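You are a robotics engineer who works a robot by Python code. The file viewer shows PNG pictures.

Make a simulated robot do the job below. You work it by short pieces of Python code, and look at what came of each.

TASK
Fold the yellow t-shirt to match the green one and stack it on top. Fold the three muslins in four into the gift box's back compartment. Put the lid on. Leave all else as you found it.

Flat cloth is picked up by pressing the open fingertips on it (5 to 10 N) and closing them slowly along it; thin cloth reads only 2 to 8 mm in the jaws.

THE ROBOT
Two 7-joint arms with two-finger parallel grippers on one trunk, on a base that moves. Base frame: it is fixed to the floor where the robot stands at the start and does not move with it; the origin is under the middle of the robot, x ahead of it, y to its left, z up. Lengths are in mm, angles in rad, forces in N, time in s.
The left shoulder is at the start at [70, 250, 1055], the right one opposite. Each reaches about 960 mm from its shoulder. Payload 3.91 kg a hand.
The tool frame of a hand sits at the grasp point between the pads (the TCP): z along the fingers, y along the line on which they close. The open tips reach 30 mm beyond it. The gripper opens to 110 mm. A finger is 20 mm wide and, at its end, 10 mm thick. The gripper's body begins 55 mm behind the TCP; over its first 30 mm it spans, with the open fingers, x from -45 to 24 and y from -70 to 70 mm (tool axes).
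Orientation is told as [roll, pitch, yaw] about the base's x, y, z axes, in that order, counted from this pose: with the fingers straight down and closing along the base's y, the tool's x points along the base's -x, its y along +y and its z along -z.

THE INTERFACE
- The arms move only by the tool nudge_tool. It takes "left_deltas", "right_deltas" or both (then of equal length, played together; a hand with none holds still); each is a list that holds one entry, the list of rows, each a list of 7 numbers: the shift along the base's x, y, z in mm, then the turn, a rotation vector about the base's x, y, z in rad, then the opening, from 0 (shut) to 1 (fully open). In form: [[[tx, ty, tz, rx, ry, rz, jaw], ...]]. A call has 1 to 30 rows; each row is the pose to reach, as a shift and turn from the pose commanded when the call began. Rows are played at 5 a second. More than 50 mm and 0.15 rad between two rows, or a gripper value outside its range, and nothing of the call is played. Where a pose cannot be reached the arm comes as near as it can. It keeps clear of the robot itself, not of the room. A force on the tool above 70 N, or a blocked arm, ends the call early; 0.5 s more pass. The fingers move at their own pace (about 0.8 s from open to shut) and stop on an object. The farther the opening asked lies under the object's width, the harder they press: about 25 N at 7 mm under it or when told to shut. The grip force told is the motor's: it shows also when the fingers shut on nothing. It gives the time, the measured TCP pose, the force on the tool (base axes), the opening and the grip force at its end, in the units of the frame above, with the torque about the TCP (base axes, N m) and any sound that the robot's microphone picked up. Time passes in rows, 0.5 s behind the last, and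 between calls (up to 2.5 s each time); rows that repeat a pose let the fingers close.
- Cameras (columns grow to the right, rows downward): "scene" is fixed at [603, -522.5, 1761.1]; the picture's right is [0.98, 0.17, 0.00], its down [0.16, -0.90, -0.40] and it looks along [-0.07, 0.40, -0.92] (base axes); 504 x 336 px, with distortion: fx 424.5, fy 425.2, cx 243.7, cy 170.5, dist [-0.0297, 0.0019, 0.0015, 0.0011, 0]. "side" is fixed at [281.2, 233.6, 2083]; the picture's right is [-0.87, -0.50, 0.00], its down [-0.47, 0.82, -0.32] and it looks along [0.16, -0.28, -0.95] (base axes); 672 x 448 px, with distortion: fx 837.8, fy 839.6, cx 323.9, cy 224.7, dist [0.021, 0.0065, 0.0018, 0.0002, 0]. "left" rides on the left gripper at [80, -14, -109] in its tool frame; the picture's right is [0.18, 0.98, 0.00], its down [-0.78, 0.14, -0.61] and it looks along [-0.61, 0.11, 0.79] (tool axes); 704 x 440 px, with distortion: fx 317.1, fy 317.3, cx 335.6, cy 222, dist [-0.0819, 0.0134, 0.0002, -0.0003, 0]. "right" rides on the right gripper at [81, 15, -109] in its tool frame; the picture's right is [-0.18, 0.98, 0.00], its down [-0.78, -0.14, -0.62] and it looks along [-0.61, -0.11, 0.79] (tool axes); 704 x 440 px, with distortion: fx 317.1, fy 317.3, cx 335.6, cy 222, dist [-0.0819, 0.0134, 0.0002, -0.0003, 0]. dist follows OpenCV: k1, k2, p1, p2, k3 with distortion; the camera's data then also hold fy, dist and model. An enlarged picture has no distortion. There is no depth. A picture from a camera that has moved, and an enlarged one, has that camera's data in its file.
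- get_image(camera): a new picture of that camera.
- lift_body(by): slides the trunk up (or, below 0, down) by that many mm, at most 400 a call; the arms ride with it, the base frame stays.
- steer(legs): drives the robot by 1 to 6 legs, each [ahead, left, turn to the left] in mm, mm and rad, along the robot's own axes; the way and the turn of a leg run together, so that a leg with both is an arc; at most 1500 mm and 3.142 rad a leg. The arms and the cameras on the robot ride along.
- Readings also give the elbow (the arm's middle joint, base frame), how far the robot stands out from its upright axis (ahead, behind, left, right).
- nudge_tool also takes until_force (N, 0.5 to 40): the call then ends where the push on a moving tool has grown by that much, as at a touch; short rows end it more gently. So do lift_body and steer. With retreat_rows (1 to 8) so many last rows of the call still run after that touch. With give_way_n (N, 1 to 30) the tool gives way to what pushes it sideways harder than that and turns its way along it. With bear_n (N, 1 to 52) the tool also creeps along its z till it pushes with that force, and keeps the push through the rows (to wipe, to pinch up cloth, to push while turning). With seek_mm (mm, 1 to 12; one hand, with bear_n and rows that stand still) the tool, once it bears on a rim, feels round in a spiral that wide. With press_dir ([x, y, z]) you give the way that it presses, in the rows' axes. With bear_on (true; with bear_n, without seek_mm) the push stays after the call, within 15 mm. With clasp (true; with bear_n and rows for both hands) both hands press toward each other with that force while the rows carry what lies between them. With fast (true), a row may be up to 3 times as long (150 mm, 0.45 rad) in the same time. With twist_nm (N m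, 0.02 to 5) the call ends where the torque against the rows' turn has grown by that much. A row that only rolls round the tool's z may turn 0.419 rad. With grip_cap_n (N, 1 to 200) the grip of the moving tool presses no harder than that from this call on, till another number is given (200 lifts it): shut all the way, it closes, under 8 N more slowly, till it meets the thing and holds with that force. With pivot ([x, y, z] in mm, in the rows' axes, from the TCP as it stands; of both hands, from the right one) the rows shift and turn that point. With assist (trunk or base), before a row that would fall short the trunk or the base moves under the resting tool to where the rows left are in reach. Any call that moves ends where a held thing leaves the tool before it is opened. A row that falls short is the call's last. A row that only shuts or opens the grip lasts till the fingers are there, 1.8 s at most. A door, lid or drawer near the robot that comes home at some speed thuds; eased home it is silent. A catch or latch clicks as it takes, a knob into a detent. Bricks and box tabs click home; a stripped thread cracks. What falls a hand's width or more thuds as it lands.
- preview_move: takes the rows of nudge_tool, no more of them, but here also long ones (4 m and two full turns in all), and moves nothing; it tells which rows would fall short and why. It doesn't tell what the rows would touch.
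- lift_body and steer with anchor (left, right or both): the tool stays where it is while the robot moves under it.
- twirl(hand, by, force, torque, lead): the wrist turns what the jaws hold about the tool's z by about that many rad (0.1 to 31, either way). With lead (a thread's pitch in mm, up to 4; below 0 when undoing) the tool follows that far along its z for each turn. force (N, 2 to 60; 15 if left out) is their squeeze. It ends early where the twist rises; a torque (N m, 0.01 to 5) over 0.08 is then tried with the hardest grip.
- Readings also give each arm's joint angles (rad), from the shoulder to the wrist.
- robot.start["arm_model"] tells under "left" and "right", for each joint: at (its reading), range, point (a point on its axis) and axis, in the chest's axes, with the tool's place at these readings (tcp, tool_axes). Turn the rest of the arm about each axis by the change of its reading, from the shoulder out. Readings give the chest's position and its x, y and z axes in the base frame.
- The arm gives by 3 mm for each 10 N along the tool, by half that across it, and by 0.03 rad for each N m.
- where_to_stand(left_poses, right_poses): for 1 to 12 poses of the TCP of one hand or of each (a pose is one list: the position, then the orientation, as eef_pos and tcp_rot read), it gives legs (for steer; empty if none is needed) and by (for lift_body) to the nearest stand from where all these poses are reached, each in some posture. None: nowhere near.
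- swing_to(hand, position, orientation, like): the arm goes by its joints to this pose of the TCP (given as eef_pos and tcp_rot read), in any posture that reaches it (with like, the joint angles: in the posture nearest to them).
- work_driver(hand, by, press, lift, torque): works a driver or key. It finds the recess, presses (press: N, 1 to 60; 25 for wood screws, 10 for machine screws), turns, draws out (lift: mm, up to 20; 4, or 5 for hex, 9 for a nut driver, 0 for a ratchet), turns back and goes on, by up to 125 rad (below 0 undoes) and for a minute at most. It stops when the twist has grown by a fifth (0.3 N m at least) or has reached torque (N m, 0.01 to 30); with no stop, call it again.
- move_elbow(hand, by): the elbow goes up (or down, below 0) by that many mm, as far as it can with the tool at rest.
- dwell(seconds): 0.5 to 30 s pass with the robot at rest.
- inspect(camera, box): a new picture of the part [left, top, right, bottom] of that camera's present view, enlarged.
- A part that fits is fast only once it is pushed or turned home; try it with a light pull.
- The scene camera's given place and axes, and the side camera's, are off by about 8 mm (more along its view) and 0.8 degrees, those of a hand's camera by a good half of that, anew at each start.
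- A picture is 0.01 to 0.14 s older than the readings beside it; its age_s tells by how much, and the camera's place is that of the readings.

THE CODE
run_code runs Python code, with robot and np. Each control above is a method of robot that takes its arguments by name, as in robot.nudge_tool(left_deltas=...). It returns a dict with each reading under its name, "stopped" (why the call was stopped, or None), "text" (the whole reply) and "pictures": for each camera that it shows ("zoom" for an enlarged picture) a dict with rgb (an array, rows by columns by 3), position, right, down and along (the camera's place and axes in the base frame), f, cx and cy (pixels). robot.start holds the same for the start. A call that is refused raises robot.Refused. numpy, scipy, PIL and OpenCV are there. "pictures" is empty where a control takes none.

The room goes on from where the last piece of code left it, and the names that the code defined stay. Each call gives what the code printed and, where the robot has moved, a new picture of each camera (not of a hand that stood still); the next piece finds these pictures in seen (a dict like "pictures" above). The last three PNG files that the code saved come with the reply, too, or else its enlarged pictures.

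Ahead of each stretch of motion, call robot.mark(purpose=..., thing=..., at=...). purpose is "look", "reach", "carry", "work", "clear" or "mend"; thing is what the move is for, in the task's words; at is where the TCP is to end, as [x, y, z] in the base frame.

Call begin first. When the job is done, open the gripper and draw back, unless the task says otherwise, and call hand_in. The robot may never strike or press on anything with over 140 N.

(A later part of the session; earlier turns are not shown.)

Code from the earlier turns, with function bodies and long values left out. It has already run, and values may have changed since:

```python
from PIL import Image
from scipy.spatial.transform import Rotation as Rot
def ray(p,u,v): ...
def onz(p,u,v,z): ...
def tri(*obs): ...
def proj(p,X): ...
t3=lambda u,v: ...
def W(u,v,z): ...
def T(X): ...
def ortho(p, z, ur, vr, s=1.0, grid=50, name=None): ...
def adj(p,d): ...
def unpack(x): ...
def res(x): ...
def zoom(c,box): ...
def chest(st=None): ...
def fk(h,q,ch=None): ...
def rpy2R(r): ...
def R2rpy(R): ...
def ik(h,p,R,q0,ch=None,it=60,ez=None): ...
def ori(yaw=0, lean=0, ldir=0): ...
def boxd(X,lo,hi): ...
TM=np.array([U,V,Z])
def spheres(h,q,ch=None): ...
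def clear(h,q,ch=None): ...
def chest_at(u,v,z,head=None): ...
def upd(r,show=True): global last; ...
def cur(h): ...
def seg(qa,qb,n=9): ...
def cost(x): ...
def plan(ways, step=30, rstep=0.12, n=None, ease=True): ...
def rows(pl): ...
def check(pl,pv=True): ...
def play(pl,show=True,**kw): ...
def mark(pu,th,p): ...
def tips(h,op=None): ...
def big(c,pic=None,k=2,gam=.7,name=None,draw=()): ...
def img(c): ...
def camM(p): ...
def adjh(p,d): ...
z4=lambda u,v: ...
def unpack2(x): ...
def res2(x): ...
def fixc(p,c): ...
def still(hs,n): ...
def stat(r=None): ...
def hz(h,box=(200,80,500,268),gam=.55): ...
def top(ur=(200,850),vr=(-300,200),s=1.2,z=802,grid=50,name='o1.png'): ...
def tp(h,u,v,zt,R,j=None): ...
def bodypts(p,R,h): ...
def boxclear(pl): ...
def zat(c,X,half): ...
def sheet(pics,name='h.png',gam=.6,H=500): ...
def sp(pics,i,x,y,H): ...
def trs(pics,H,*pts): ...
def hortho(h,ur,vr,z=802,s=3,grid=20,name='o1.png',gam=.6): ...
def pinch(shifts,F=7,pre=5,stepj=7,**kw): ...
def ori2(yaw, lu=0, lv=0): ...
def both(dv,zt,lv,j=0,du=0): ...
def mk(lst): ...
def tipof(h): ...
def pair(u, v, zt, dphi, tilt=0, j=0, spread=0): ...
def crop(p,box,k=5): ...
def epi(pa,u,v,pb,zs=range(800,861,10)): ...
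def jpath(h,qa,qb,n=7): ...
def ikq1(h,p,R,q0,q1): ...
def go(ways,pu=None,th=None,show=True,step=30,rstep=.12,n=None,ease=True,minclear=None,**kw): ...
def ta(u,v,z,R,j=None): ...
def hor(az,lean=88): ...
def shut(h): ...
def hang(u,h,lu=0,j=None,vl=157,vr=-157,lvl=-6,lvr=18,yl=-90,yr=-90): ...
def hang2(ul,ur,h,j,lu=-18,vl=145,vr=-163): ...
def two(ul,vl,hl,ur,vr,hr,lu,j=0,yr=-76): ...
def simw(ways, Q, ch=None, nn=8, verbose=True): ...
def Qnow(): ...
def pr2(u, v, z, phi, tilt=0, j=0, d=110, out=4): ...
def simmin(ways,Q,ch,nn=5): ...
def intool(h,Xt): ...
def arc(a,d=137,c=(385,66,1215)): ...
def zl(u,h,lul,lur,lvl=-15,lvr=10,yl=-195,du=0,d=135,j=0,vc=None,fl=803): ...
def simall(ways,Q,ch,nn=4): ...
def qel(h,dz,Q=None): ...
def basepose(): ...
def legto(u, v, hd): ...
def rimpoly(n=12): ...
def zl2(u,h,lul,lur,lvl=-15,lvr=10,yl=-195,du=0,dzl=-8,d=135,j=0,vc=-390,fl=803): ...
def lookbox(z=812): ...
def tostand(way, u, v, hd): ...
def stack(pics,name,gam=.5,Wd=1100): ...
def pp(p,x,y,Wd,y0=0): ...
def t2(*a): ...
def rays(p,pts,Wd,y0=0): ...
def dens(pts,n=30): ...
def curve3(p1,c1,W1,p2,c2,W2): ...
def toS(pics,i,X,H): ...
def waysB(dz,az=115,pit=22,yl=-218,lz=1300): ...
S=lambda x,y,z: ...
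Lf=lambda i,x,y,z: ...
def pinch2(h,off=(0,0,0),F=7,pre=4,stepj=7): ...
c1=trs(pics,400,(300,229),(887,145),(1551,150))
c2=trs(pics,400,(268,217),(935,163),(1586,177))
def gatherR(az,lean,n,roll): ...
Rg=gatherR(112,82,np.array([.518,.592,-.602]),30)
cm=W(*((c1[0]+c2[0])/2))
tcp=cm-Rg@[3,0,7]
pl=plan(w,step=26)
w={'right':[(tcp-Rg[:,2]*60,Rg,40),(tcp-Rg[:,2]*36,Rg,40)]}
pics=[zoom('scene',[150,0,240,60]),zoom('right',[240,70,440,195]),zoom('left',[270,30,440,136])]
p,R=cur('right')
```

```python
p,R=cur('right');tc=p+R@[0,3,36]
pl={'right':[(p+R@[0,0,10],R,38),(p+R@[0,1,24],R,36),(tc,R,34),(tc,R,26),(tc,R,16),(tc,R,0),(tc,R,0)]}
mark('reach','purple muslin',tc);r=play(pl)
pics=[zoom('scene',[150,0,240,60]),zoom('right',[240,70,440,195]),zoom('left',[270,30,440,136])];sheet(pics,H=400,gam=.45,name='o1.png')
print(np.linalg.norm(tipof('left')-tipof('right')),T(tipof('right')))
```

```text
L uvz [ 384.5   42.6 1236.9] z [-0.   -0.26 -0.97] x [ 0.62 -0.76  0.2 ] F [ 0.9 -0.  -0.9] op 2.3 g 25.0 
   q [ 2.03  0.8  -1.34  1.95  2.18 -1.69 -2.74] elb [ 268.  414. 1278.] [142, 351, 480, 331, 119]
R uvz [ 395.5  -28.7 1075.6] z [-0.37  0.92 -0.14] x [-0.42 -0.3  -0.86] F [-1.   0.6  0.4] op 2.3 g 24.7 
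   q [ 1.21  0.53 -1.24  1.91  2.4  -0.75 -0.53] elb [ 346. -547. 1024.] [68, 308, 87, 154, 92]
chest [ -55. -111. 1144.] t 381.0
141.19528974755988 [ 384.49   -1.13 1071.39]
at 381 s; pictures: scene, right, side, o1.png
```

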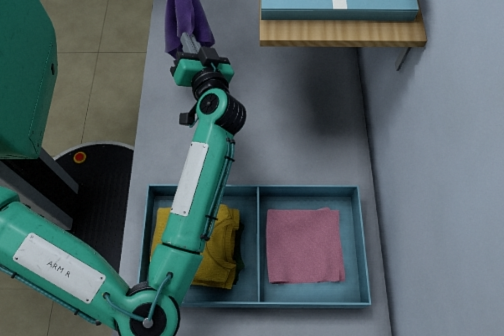

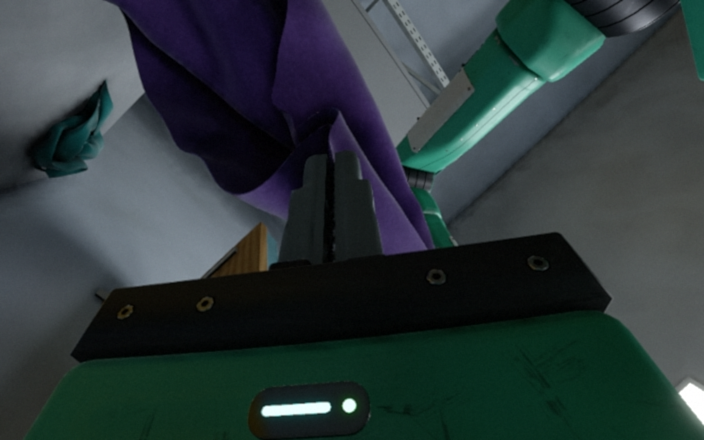

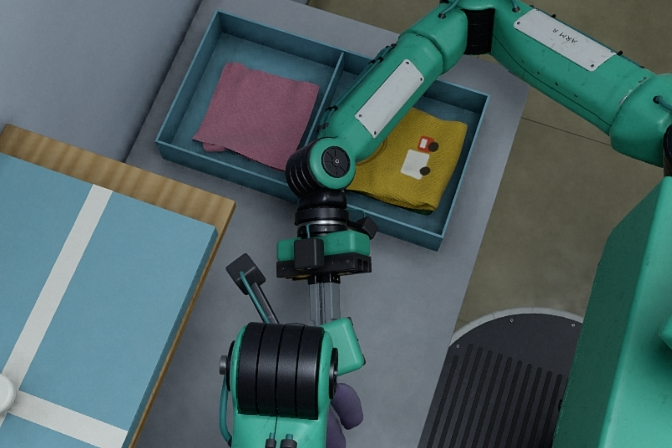

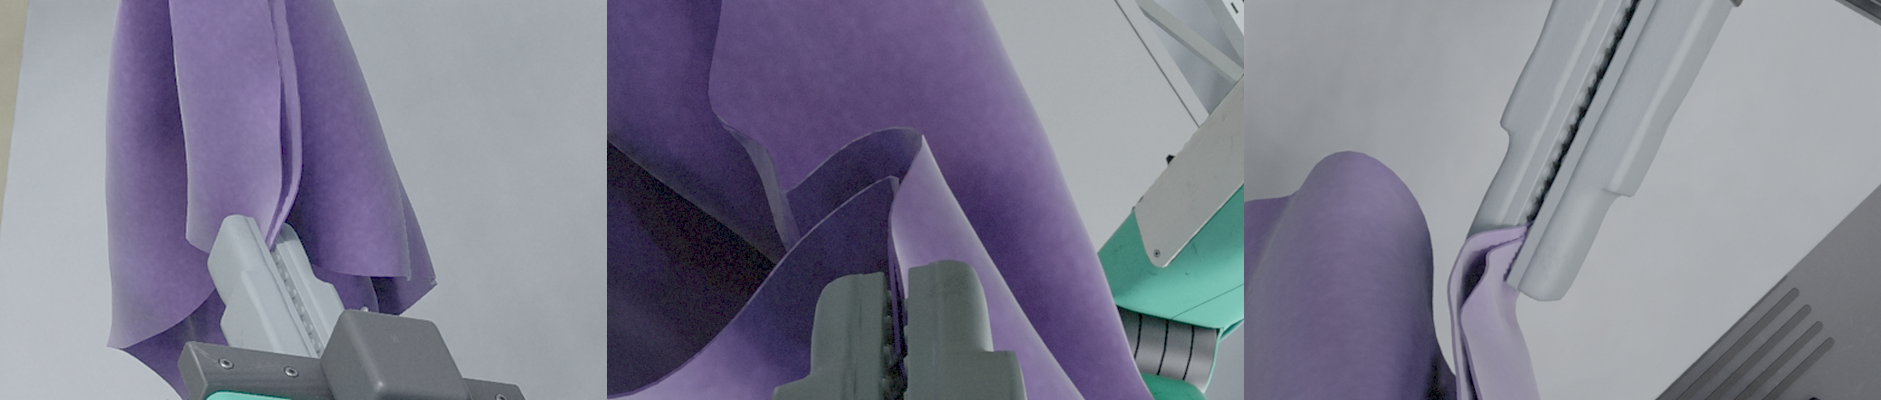

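```python
w={'left':[ta(388,32,1214,ori2(-222,0,-18),0),ta(395,29,1220,ori2(-210,0,-20),0),ta(400,27,1225,ori2(-198,0,-22),0)],
   'right':[ta(*arc(40,139,(388,32,1214)),gatherR(100,58,np.array([.518,.592,-.602]),14),0),ta(*arc(66,137,(395,29,1220)),ori(93,33,93),0),ta(*arc(90,135,(400,27,1225)),ori(90,14,90),0)]}
pl=plan(w,step=28);t=check(pl)
print([round(np.linalg.norm((a[0]+30*a[1][:,2])-(b[0]+30*b[1][:,2]))) for a,b in zip(pl['left'],pl['right'])])
if 'every' in t:
    mark('work','purple muslin',w['right'][-1][0]);play(pl)
    pics=[zat('scene',W(400,-40,1030),70),zoom('right',[230,0,490,162]),zoom('left',[200,30,580,267])];sheet(pics,H=400,gam=.45,name='o1.png')
```

```text
chk left 13 rows {'shelf': 137, 'wall': 309, 'box': 480, 'table': 331, 'lid': 114} err 0.0 q [ 2.07  0.82 -1.41  1.89  2.23 -1.58 -2.24]
 chk right 13 rows {'shelf': 45, 'wall': 308, 'box': 100, 'table': 166, 'lid': 72} err 0.0 q [ 2.13  0.44 -1.46  1.75  2.18 -1.56 -0.16]
 arms apart 86
 pv: every row is in reach
[141, 141, 141, 140, 139, 139, 139, 139, 138, 135, 134, 134, 135]
L uvz [ 400.3   38.7 1252.6] z [ 0.   -0.37 -0.93] x [ 0.95 -0.29  0.12] F [ 1.2 -0.3 -0.2] op 2.3 g 25.4 
   q [ 2.08  0.83 -1.41  1.9   2.23 -1.58 -2.23] elb [ 256.  421. 1287.] [147, 314, 480, 332, 125]
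R uvz [ 400.5 -115.1 1254.3] z [ 0.    0.24 -0.97] x [ 0.   -0.97 -0.24] F [-0.2  0.6 -0.2] op 2.3 g 24.7 
   q [ 2.14  0.44 -1.46  1.76  2.19 -1.55 -0.15] elb [ 323. -514. 1347.] [151, 352, 308, 332, 134]
chest [ -55. -111. 1145.] t 384.7
at 385 s; pictures: scene, right, left, side, o1.png
```

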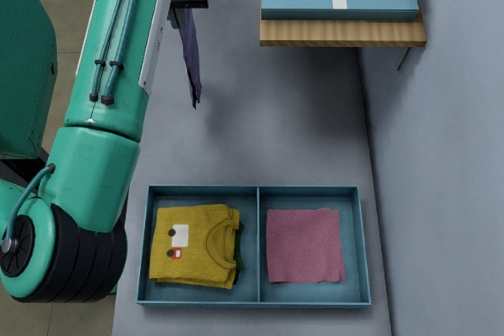

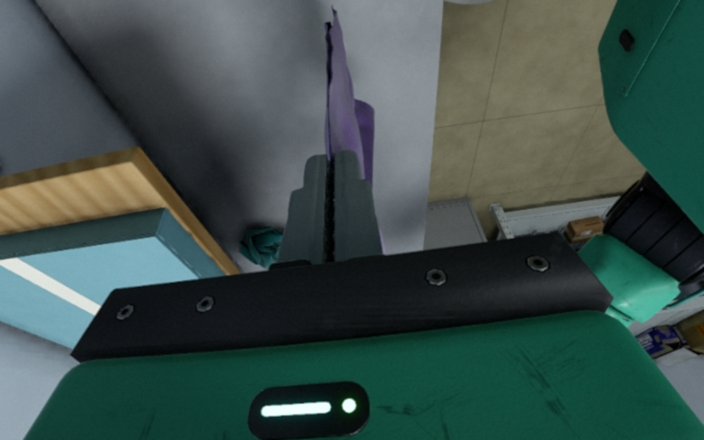

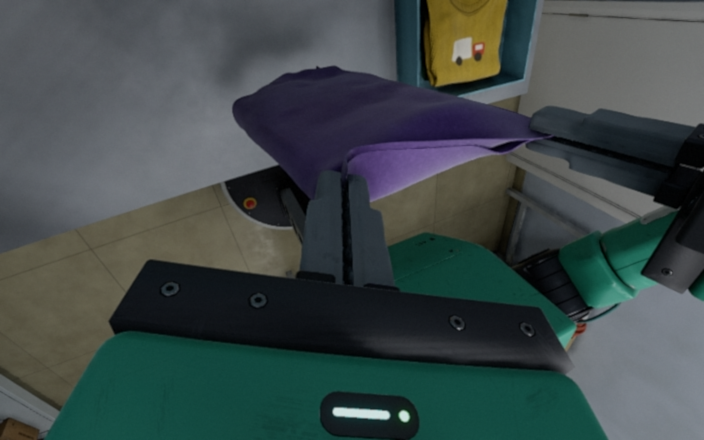

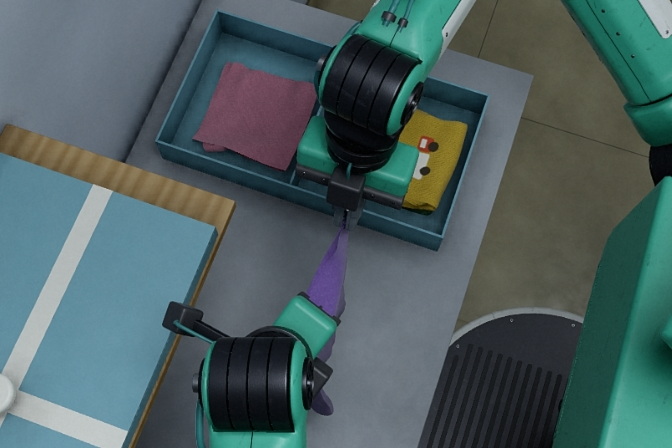

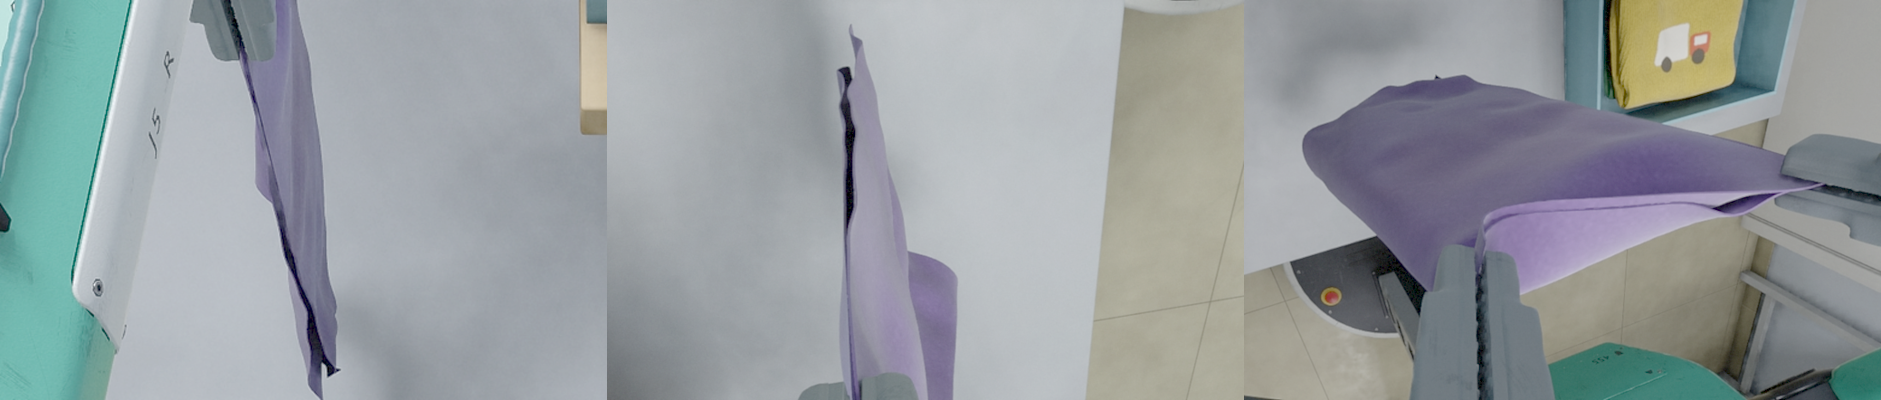

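```python
BS=(-55,-497,10)
mark('carry','purple muslin',W(395,-430,1254))
r=upd(robot.steer(legs=[legto(*BS)]),show=False);print(r['stopped'],basepose(),T(tipof('left')),T(tipof('right')))
w=mk([zl2(530,420,12,8,-20,yl=-192,vc=-368,dzl=-3),zl2(700,394,24,18,-18,vc=-386,dzl=-6)])
pl=plan(w,step=32);t=check(pl)
print([round(np.linalg.norm((a[0]+30*a[1][:,2])-(b[0]+30*b[1][:,2]))) for a,b in zip(pl['left'],pl['right'])])
if 'every' in t and not r['stopped']:
    mark('carry','purple muslin',w['right'][-1][0]);play(pl)
    A_=hortho('left',(520,800),(-540,-240),890,2.4,20,name=None,gam=.45);B_=hortho('right',(520,800),(-540,-240),890,2.4,20,name=None,gam=.45)
    Image.fromarray(np.hstack([A_,B_])).save('o1.png')
```

```text
None (array([ -54.77, -496.72, 1145.  ]), np.float64(10.111281580624162)) [ 370.28 -282.11 1224.79] [ 392.97 -415.32 1225.19]
 chk left 12 rows {'shelf': 120, 'wall': 75, 'box': 309, 'table': 341, 'lid': 115} err 0.0 q [ 1.9   0.31 -1.52  1.04  1.8  -1.34 -2.81]
 chk right 12 rows {'shelf': 326, 'wall': 81, 'box': 343, 'table': 329, 'lid': 356} err 0.0 q [ 2.02  0.33 -1.67  1.11  1.77 -1.48 -0.61]
 arms apart 67
 pv: every row is in reach
[135, 134, 134, 134, 135, 135, 135, 135, 135, 135, 135, 135]
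L uvz [ 688.4 -314.5 1217.1] z [ 0.4  -0.3  -0.87] x [ 0.87 -0.19  0.46] F [ 0.5 -0.2 -0.1] op 2.3 g 24.5 
   q [ 1.91  0.32 -1.51  1.07  1.79 -1.34 -2.79] elb [ 306.  -72. 1274.] [123, 79, 309, 341, 118]
R uvz [ 691.3 -463.6 1226.2] z [ 0.31  0.17 -0.94] x [ 0.03 -0.99 -0.17] F [-0.1  0.2 -0.6] op 2.3 g 24.7 
   q [ 2.03  0.34 -1.67  1.13  1.77 -1.49 -0.6 ] elb [ 414. -786. 1314.] [340, 85, 344, 329, 377]
chest [ -53. -498. 1145.] t 390.8
at 391 s; pictures: scene, right, left, side, o1.png
```

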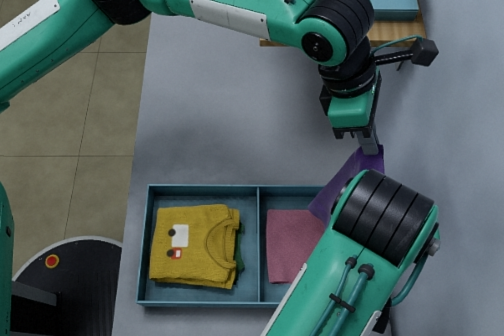

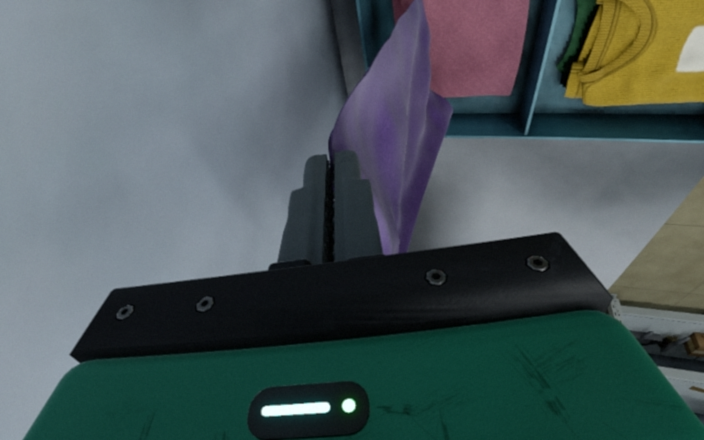

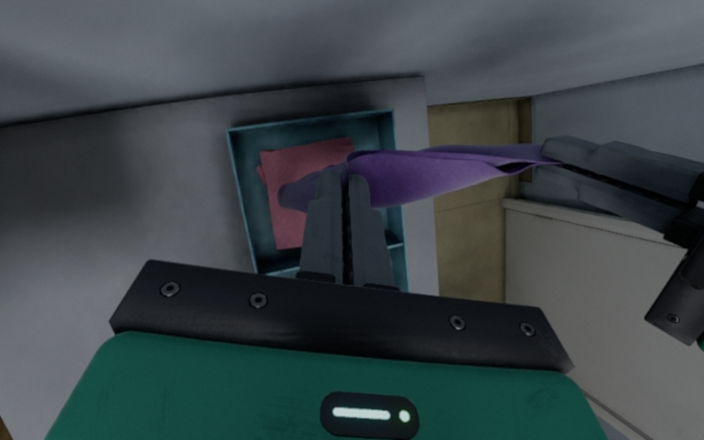

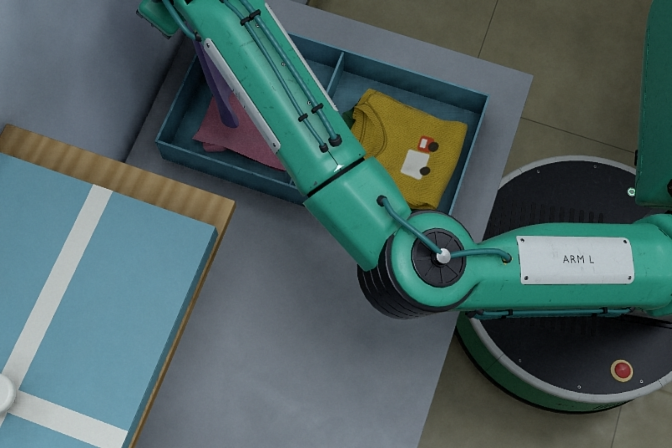

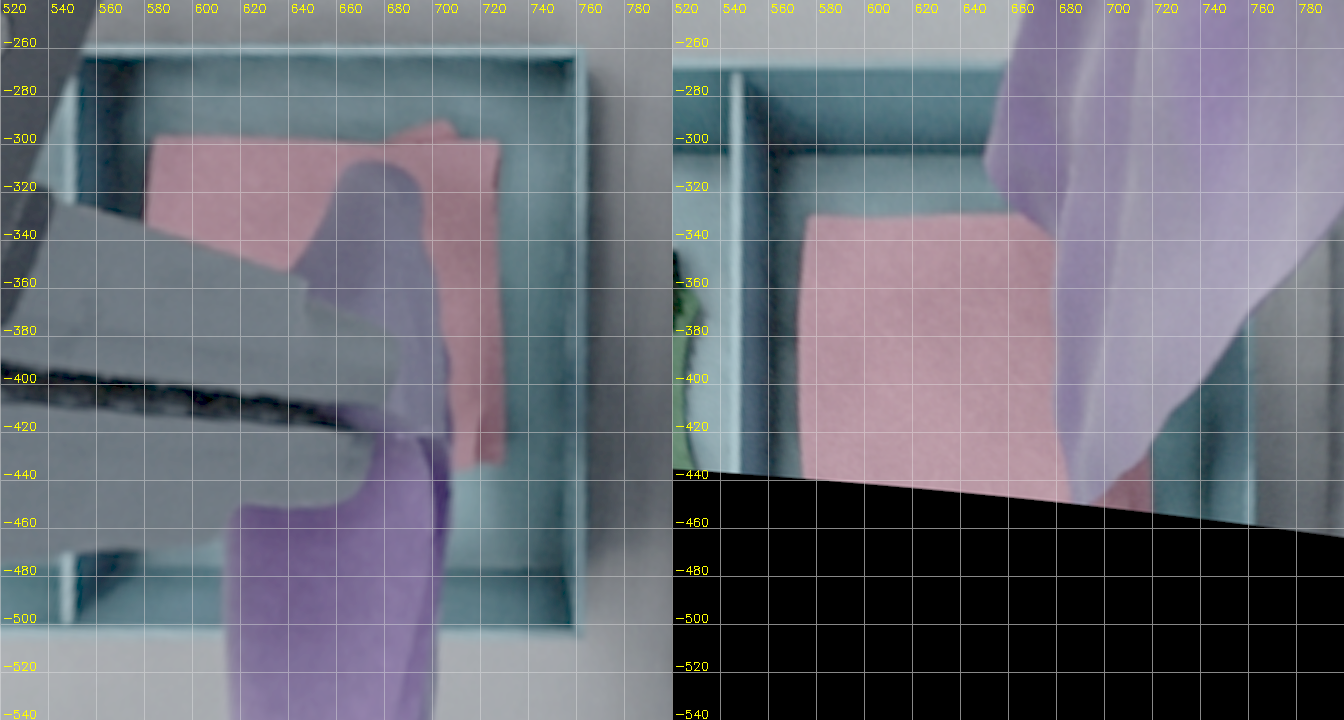

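```python
kw=dict(fl=810,vc=-381)
w=mk([zl2(724,358,25,18,du=14,dzl=-6,**kw),zl2(730,328,26,18,du=17,dzl=-6,**kw),zl2(722,298,25,18,du=16,dzl=-6,**kw),zl2(688,266,22,15,du=12,dzl=-6,**kw),zl2(626,208,18,10,du=5,dzl=-6,**kw),zl2(568,146,12,5,du=0,dzl=-6,**kw)])
pl=plan(w,step=22);t=check(pl)
if 'every' in t:
    mark('work','purple muslin',w['right'][-1][0]);play(pl);lookbox(814)
```

```text
chk left 17 rows {'shelf': 45, 'wall': 34, 'box': 141, 'table': 211, 'lid': 70} err 0.0 q [ 1.68  0.57 -1.69  1.64  1.66 -1.17 -2.51]
 chk right 17 rows {'shelf': 316, 'wall': 52, 'box': 163, 'table': 234, 'lid': 362} err 0.0 q [ 1.78  0.49 -1.78  1.66  1.7  -1.26 -0.25]
 arms apart 63
 pv: every row is in reach
L uvz [ 561.9 -308.6  979.3] z [ 0.21 -0.26 -0.94] x [ 0.94 -0.22  0.26] F [ 0.6 -0.4 -0.1] op 2.3 g 24.9 
   q [ 1.69  0.57 -1.7   1.66  1.66 -1.17 -2.5 ] elb [ 271.   16. 1184.] [60, 177, 144, 213, 94]
R uvz [ 564.8 -457.2  986.7] z [ 0.09  0.18 -0.98] x [ 0.01 -0.98 -0.18] F [-0.   0.3 -0.2] op 2.3 g 25.1 
   q [ 1.78  0.5  -1.77  1.67  1.7  -1.26 -0.24] elb [ 433. -844. 1215.] [329, 193, 165, 236, 379]
chest [ -53. -499. 1145.] t 396.9
at 397 s; pictures: scene, right, left, side, o1.png, o2.png
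```

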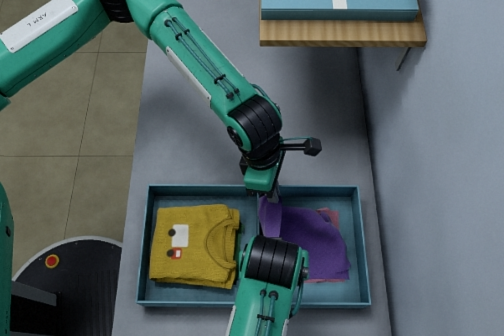

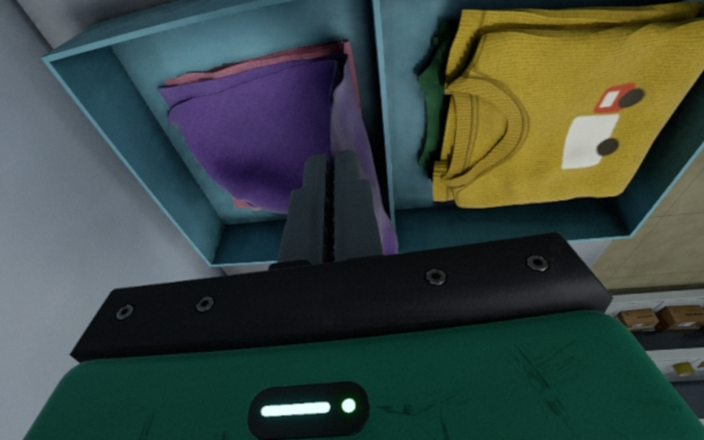

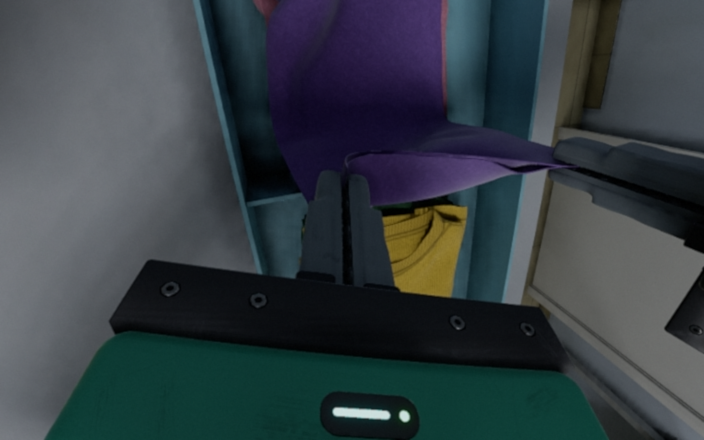

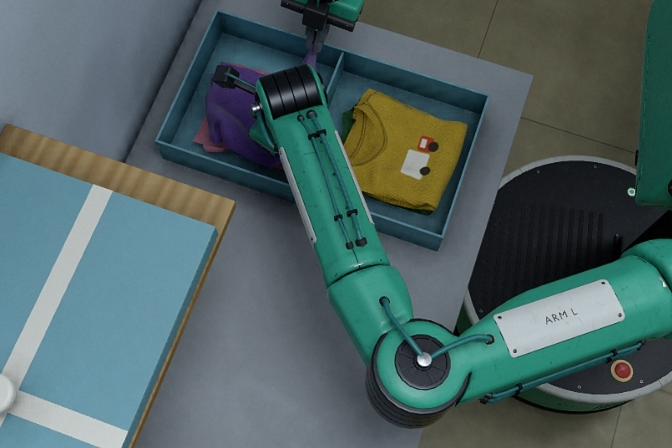

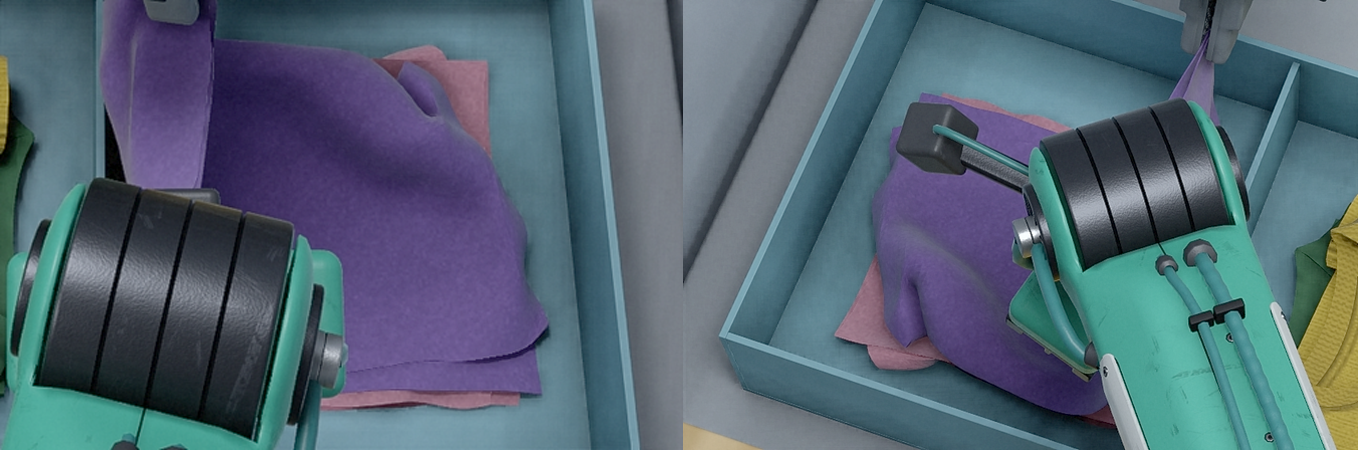

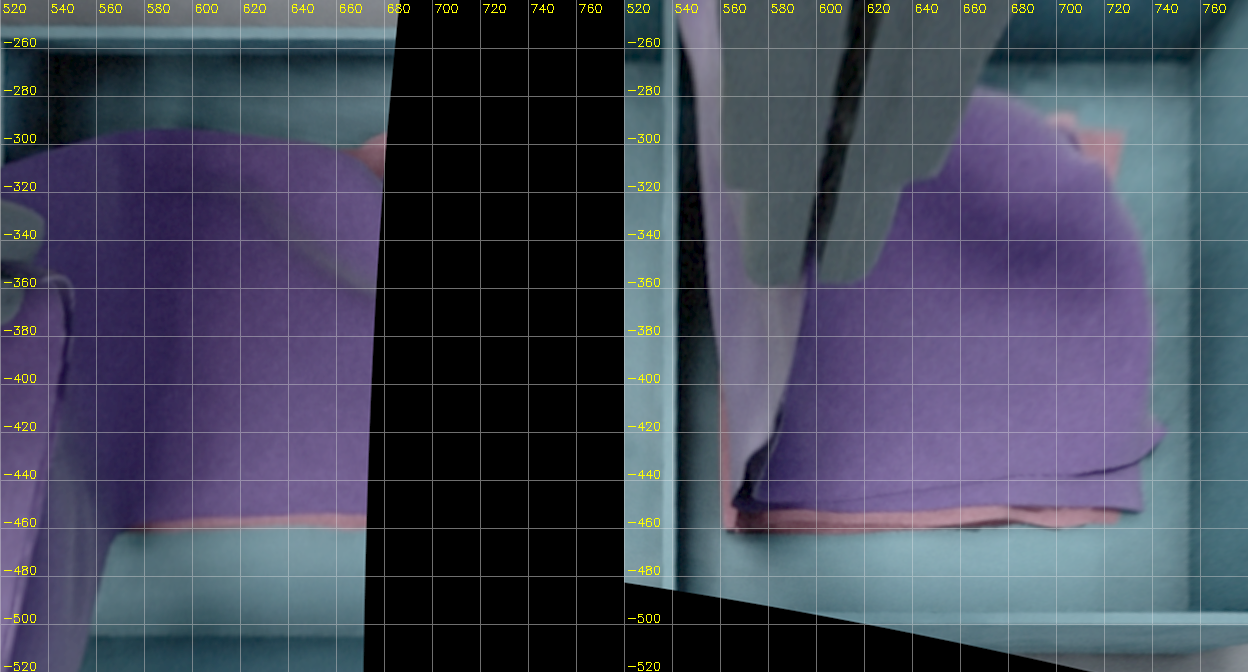

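```python
w=mk([zl2(626,215,18,10,du=3,dzl=-3,**kw),zl2(700,295,24,16,du=6,dzl=-2,**kw),zl2(736,342,28,19,du=10,dzl=0,yl=-202,**kw)])
pl=plan(w,step=30);t=check(pl)
if 'every' in t:
    mark('mend','purple muslin',w['right'][-1][0]);play(pl)
    pics=[zoom('left',[220,90,400,203]),zat('side',W(720,-320,850),55),zoom('right',[330,0,490,130])];sheet(pics,H=400,gam=.45,name='o1.png')
    A_=hortho('left',(520,800),(-540,-240),845,2.4,20,name=None,gam=.45);B_=hortho('right',(520,800),(-540,-240),845,2.4,20,name=None,gam=.45)
    Image.fromarray(np.hstack([A_,B_])).save('o2.png')
```

```text
chk left 10 rows {'shelf': 48, 'wall': 43, 'box': 152, 'table': 222, 'lid': 74} err 1.0 q [ 1.85  0.26 -1.55  0.95  1.71 -1.24 -2.98]
 chk right 10 rows {'shelf': 316, 'wall': 47, 'box': 172, 'table': 243, 'lid': 362} err 0.0 q [ 1.95  0.3  -1.68  1.03  1.72 -1.41 -0.65]
 arms apart 62
 pv: every row is in reach
L uvz [ 732.3 -309.  1177.6] z [ 0.47 -0.25 -0.85] x [ 0.79 -0.31  0.52] F [ 0.5 -0.3  0.7] op 2.3 g 25.1 
   q [ 1.86  0.27 -1.56  0.97  1.71 -1.24 -2.97] elb [ 320.  -92. 1256.] [93, 47, 298, 334, 97]
R uvz [ 726.5 -456.6 1181.3] z [ 0.32  0.17 -0.93] x [ 0.03 -0.99 -0.17] F [ 0.1  0.4 -0.3] op 2.3 g 25.0 
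   q [ 1.96  0.3  -1.69  1.05  1.73 -1.41 -0.64] elb [ 426. -770. 1289.] [321, 51, 338, 328, 364]
chest [ -52. -499. 1145.] t 399.4
at 400 s; pictures: scene, right, left, side, o1.png, o2.png
```

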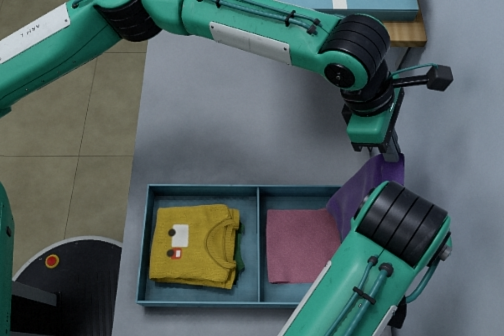

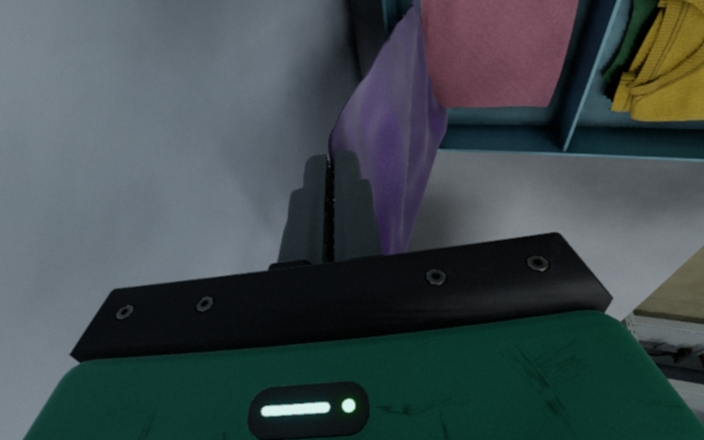

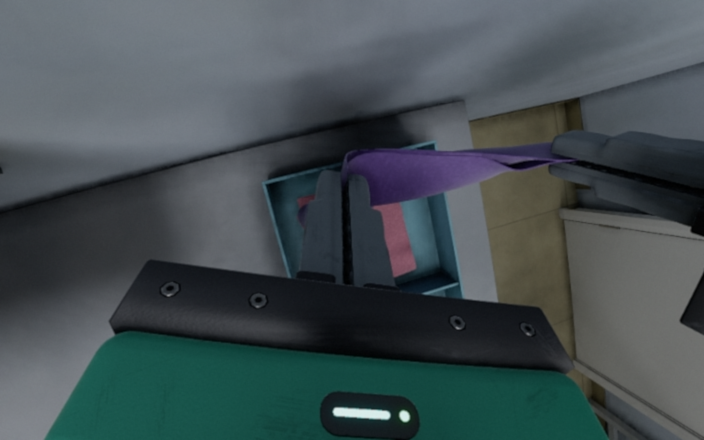

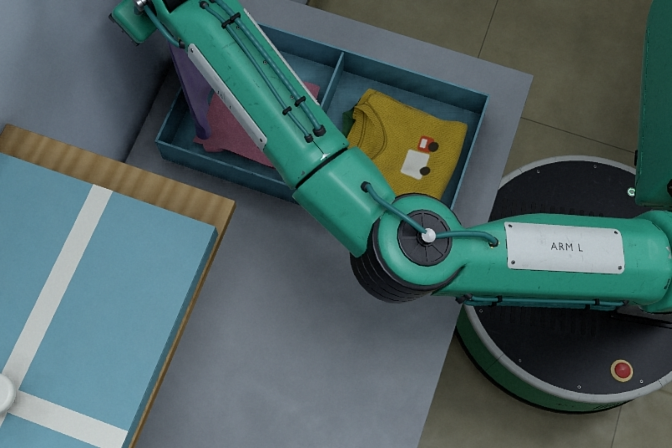

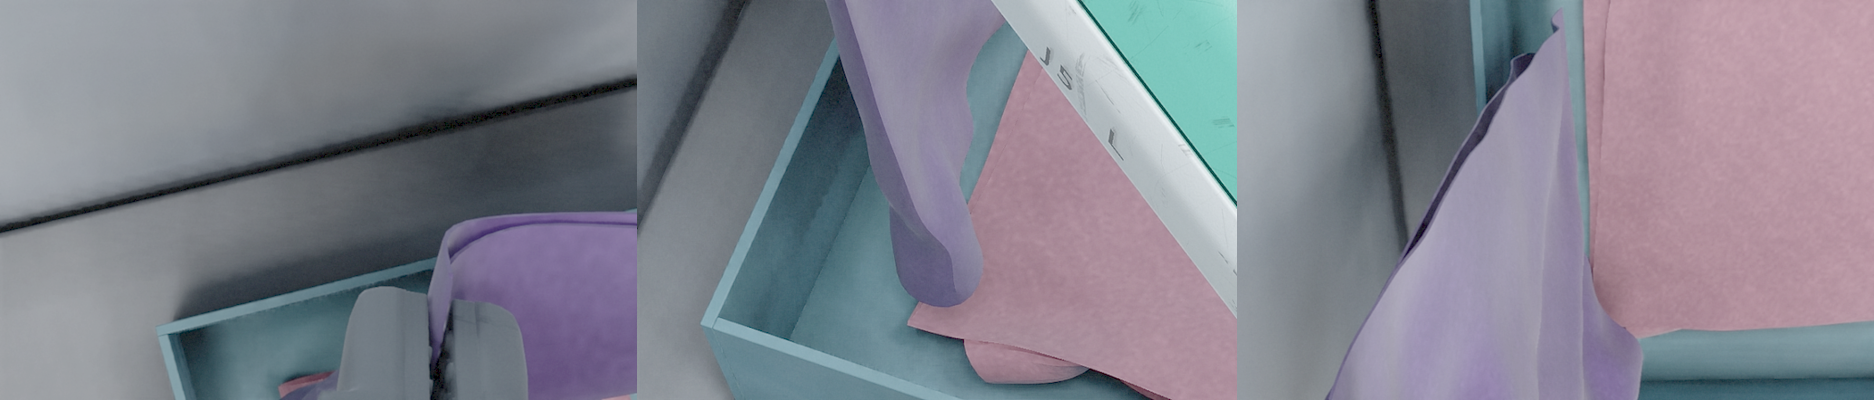

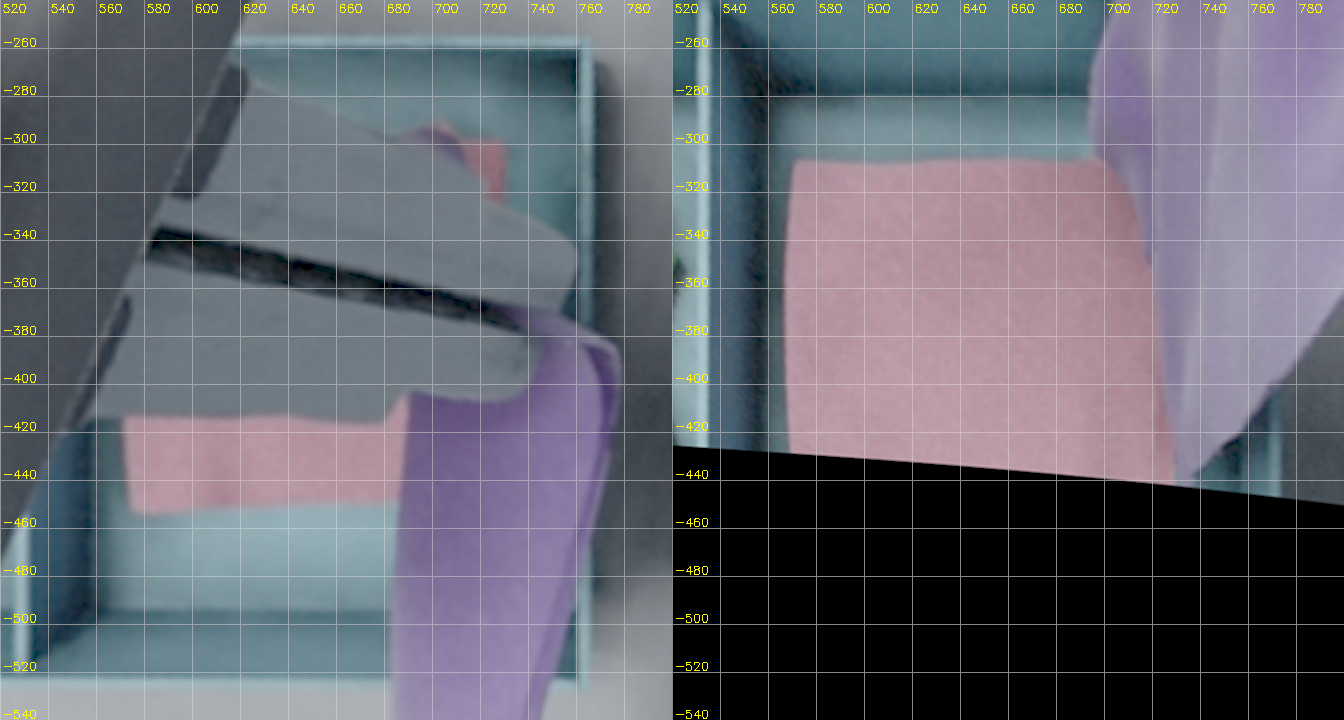

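```python
w=mk([zl2(731,326,29,19,du=26,dzl=0,yl=-197,**kw),zl2(724,311,28,18,du=25,dzl=0,yl=-196,**kw),zl2(702,296,26,17,du=22,dzl=0,**kw),zl2(672,269,22,15,du=15,dzl=0,**kw),zl2(618,210,18,10,du=6,dzl=-2,**kw),zl2(564,147,12,5,du=0,dzl=-3,**kw)])
pl=plan(w,step=17);t=check(pl)
if 'every' in t:
    mark('mend','purple muslin',w['right'][-1][0]);play(pl);lookbox(814)
```

```text
chk left 19 rows {'shelf': 49, 'wall': 33, 'box': 145, 'table': 215, 'lid': 74} err 0.0 q [ 1.69  0.57 -1.69  1.66  1.67 -1.17 -2.5 ]
 chk right 19 rows {'shelf': 316, 'wall': 49, 'box': 164, 'table': 235, 'lid': 362} err 0.0 q [ 1.78  0.5  -1.78  1.67  1.7  -1.26 -0.24]
 arms apart 62
 pv: every row is in reach
L uvz [ 557.6 -309.1  981.8] z [ 0.2  -0.26 -0.94] x [ 0.94 -0.23  0.26] F [0.  0.3 0.4] op 2.3 g 24.9 
   q [ 1.69  0.58 -1.69  1.67  1.67 -1.17 -2.5 ] elb [ 270.   18. 1184.] [61, 180, 146, 216, 94]
R uvz [ 561.5 -456.8  988.1] z [ 0.09  0.17 -0.98] x [ 0.01 -0.99 -0.17] F [-0.4  0.6  0. ] op 2.3 g 25.2 
   q [ 1.78  0.5  -1.78  1.68  1.69 -1.26 -0.23] elb [ 432. -843. 1219.] [328, 196, 166, 237, 378]
chest [ -53. -499. 1146.] t 404.9
at 405 s; pictures: scene, right, left, side, o1.png, o2.png
```

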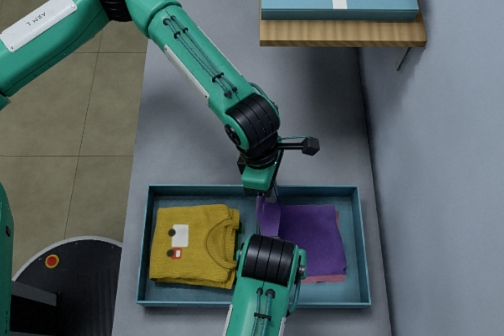

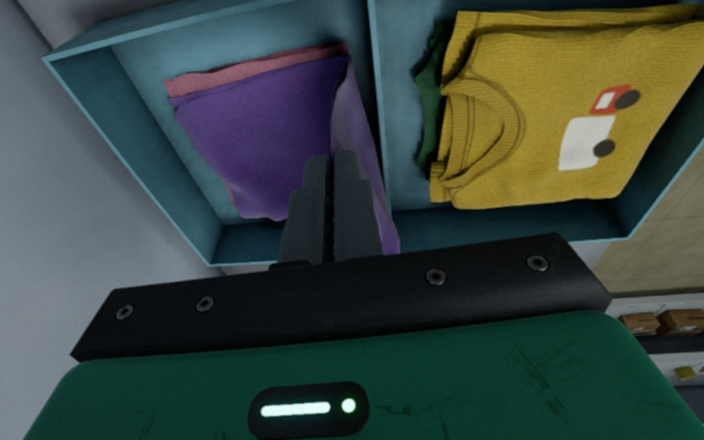

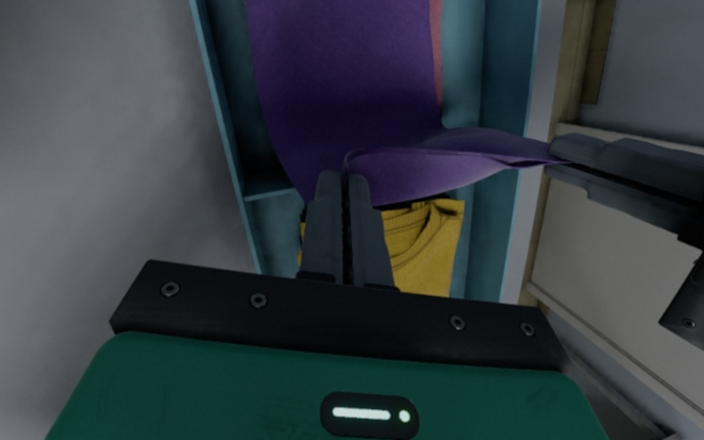

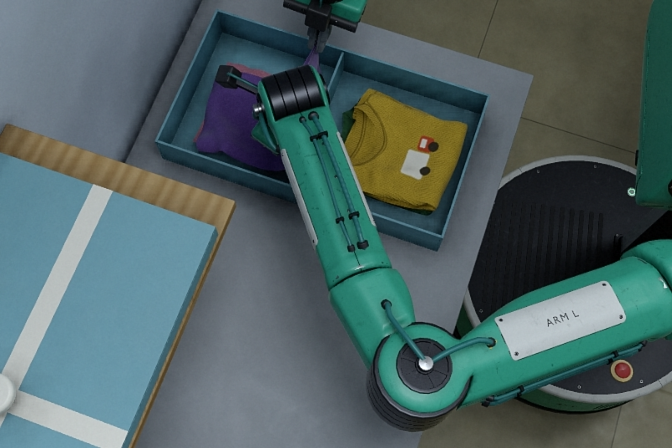

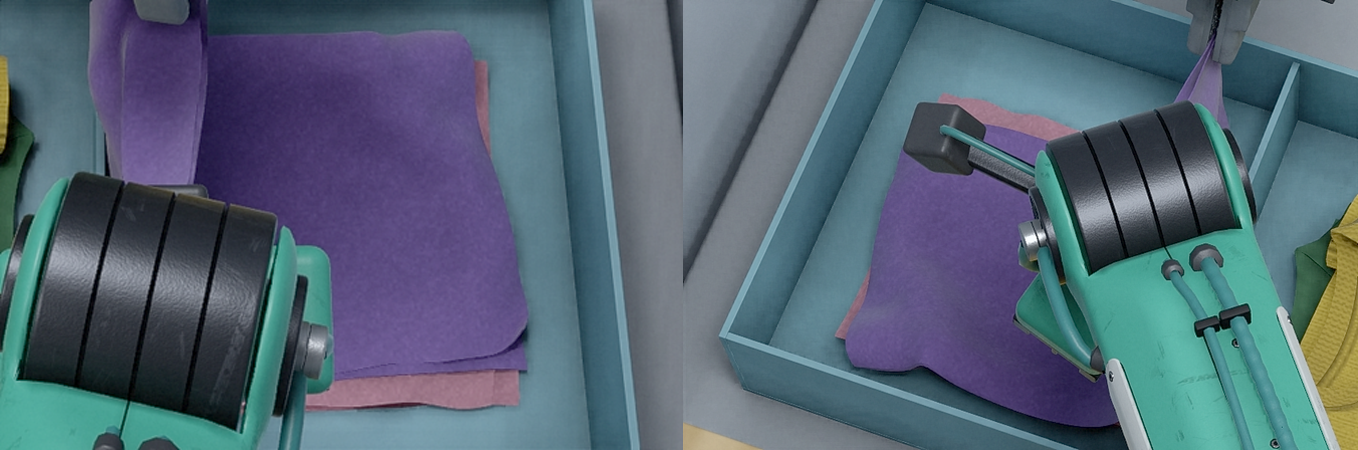

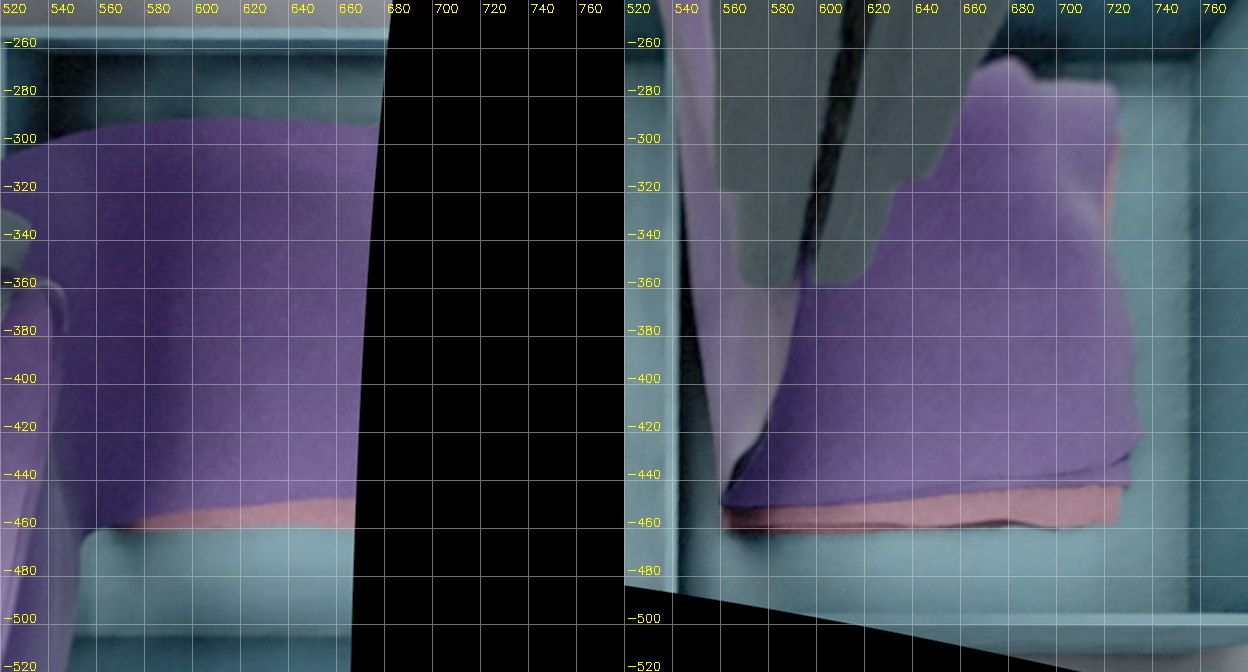

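```python
w=mk([zl2(598,128,12,3,-13,du=4,dzl=-3,vc=-378,fl=810),zl2(646,95,13,0,-11,du=8,dzl=-2,vc=-373,yl=-190,fl=810),zl2(682,56,14,0,-10,8,du=10,dzl=1,vc=-369,yl=-186,fl=810),zl2(699,18,14,0,-10,6,du=11,dzl=7,vc=-367,yl=-184,fl=810)])
pl=plan(w,step=20);t=check(pl);boxclear(pl)
if 'every' in t:
    mark('work','purple muslin',w['right'][-1][0]);play(pl);lookbox(820)
```

```text
chk left 12 rows {'shelf': 32, 'wall': 36, 'box': 33, 'table': 99, 'lid': 73} err 0.0 q [ 1.5   0.26 -1.74  0.99  1.64 -1.08 -2.66]
 chk right 12 rows {'shelf': 318, 'wall': 49, 'box': 42, 'table': 113, 'lid': 370} err 0.0 q [ 1.53  0.21 -1.81  0.94  1.76 -1.27 -0.7 ]
 arms apart 48
 pv: every row is in reach
 body left box 32.0 table 93.7
 body right box 43.5 table 111.5
L uvz [ 703.3 -297.3  863.5] z [ 0.24 -0.16 -0.96] x [ 0.97 -0.05  0.26] F [ 0.4 -0.4  0.4] op 2.3 g 25.0 
   q [ 1.5   0.27 -1.73  1.02  1.61 -1.09 -2.64] elb [ 335.  -87. 1116.] [51, 39, 35, 102, 93]
R uvz [ 698.5 -440.5  859.3] z [-0.    0.11 -0.99] x [ 0.   -0.99 -0.11] F [0.2 0.6 0. ] op 2.3 g 24.6 
   q [ 1.53  0.23 -1.79  0.97  1.74 -1.27 -0.68] elb [ 454. -736. 1127.] [319, 52, 44, 115, 370]
chest [ -52. -498. 1145.] t 407.8
at 408 s; pictures: scene, right, left, side, o1.png, o2.png
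```

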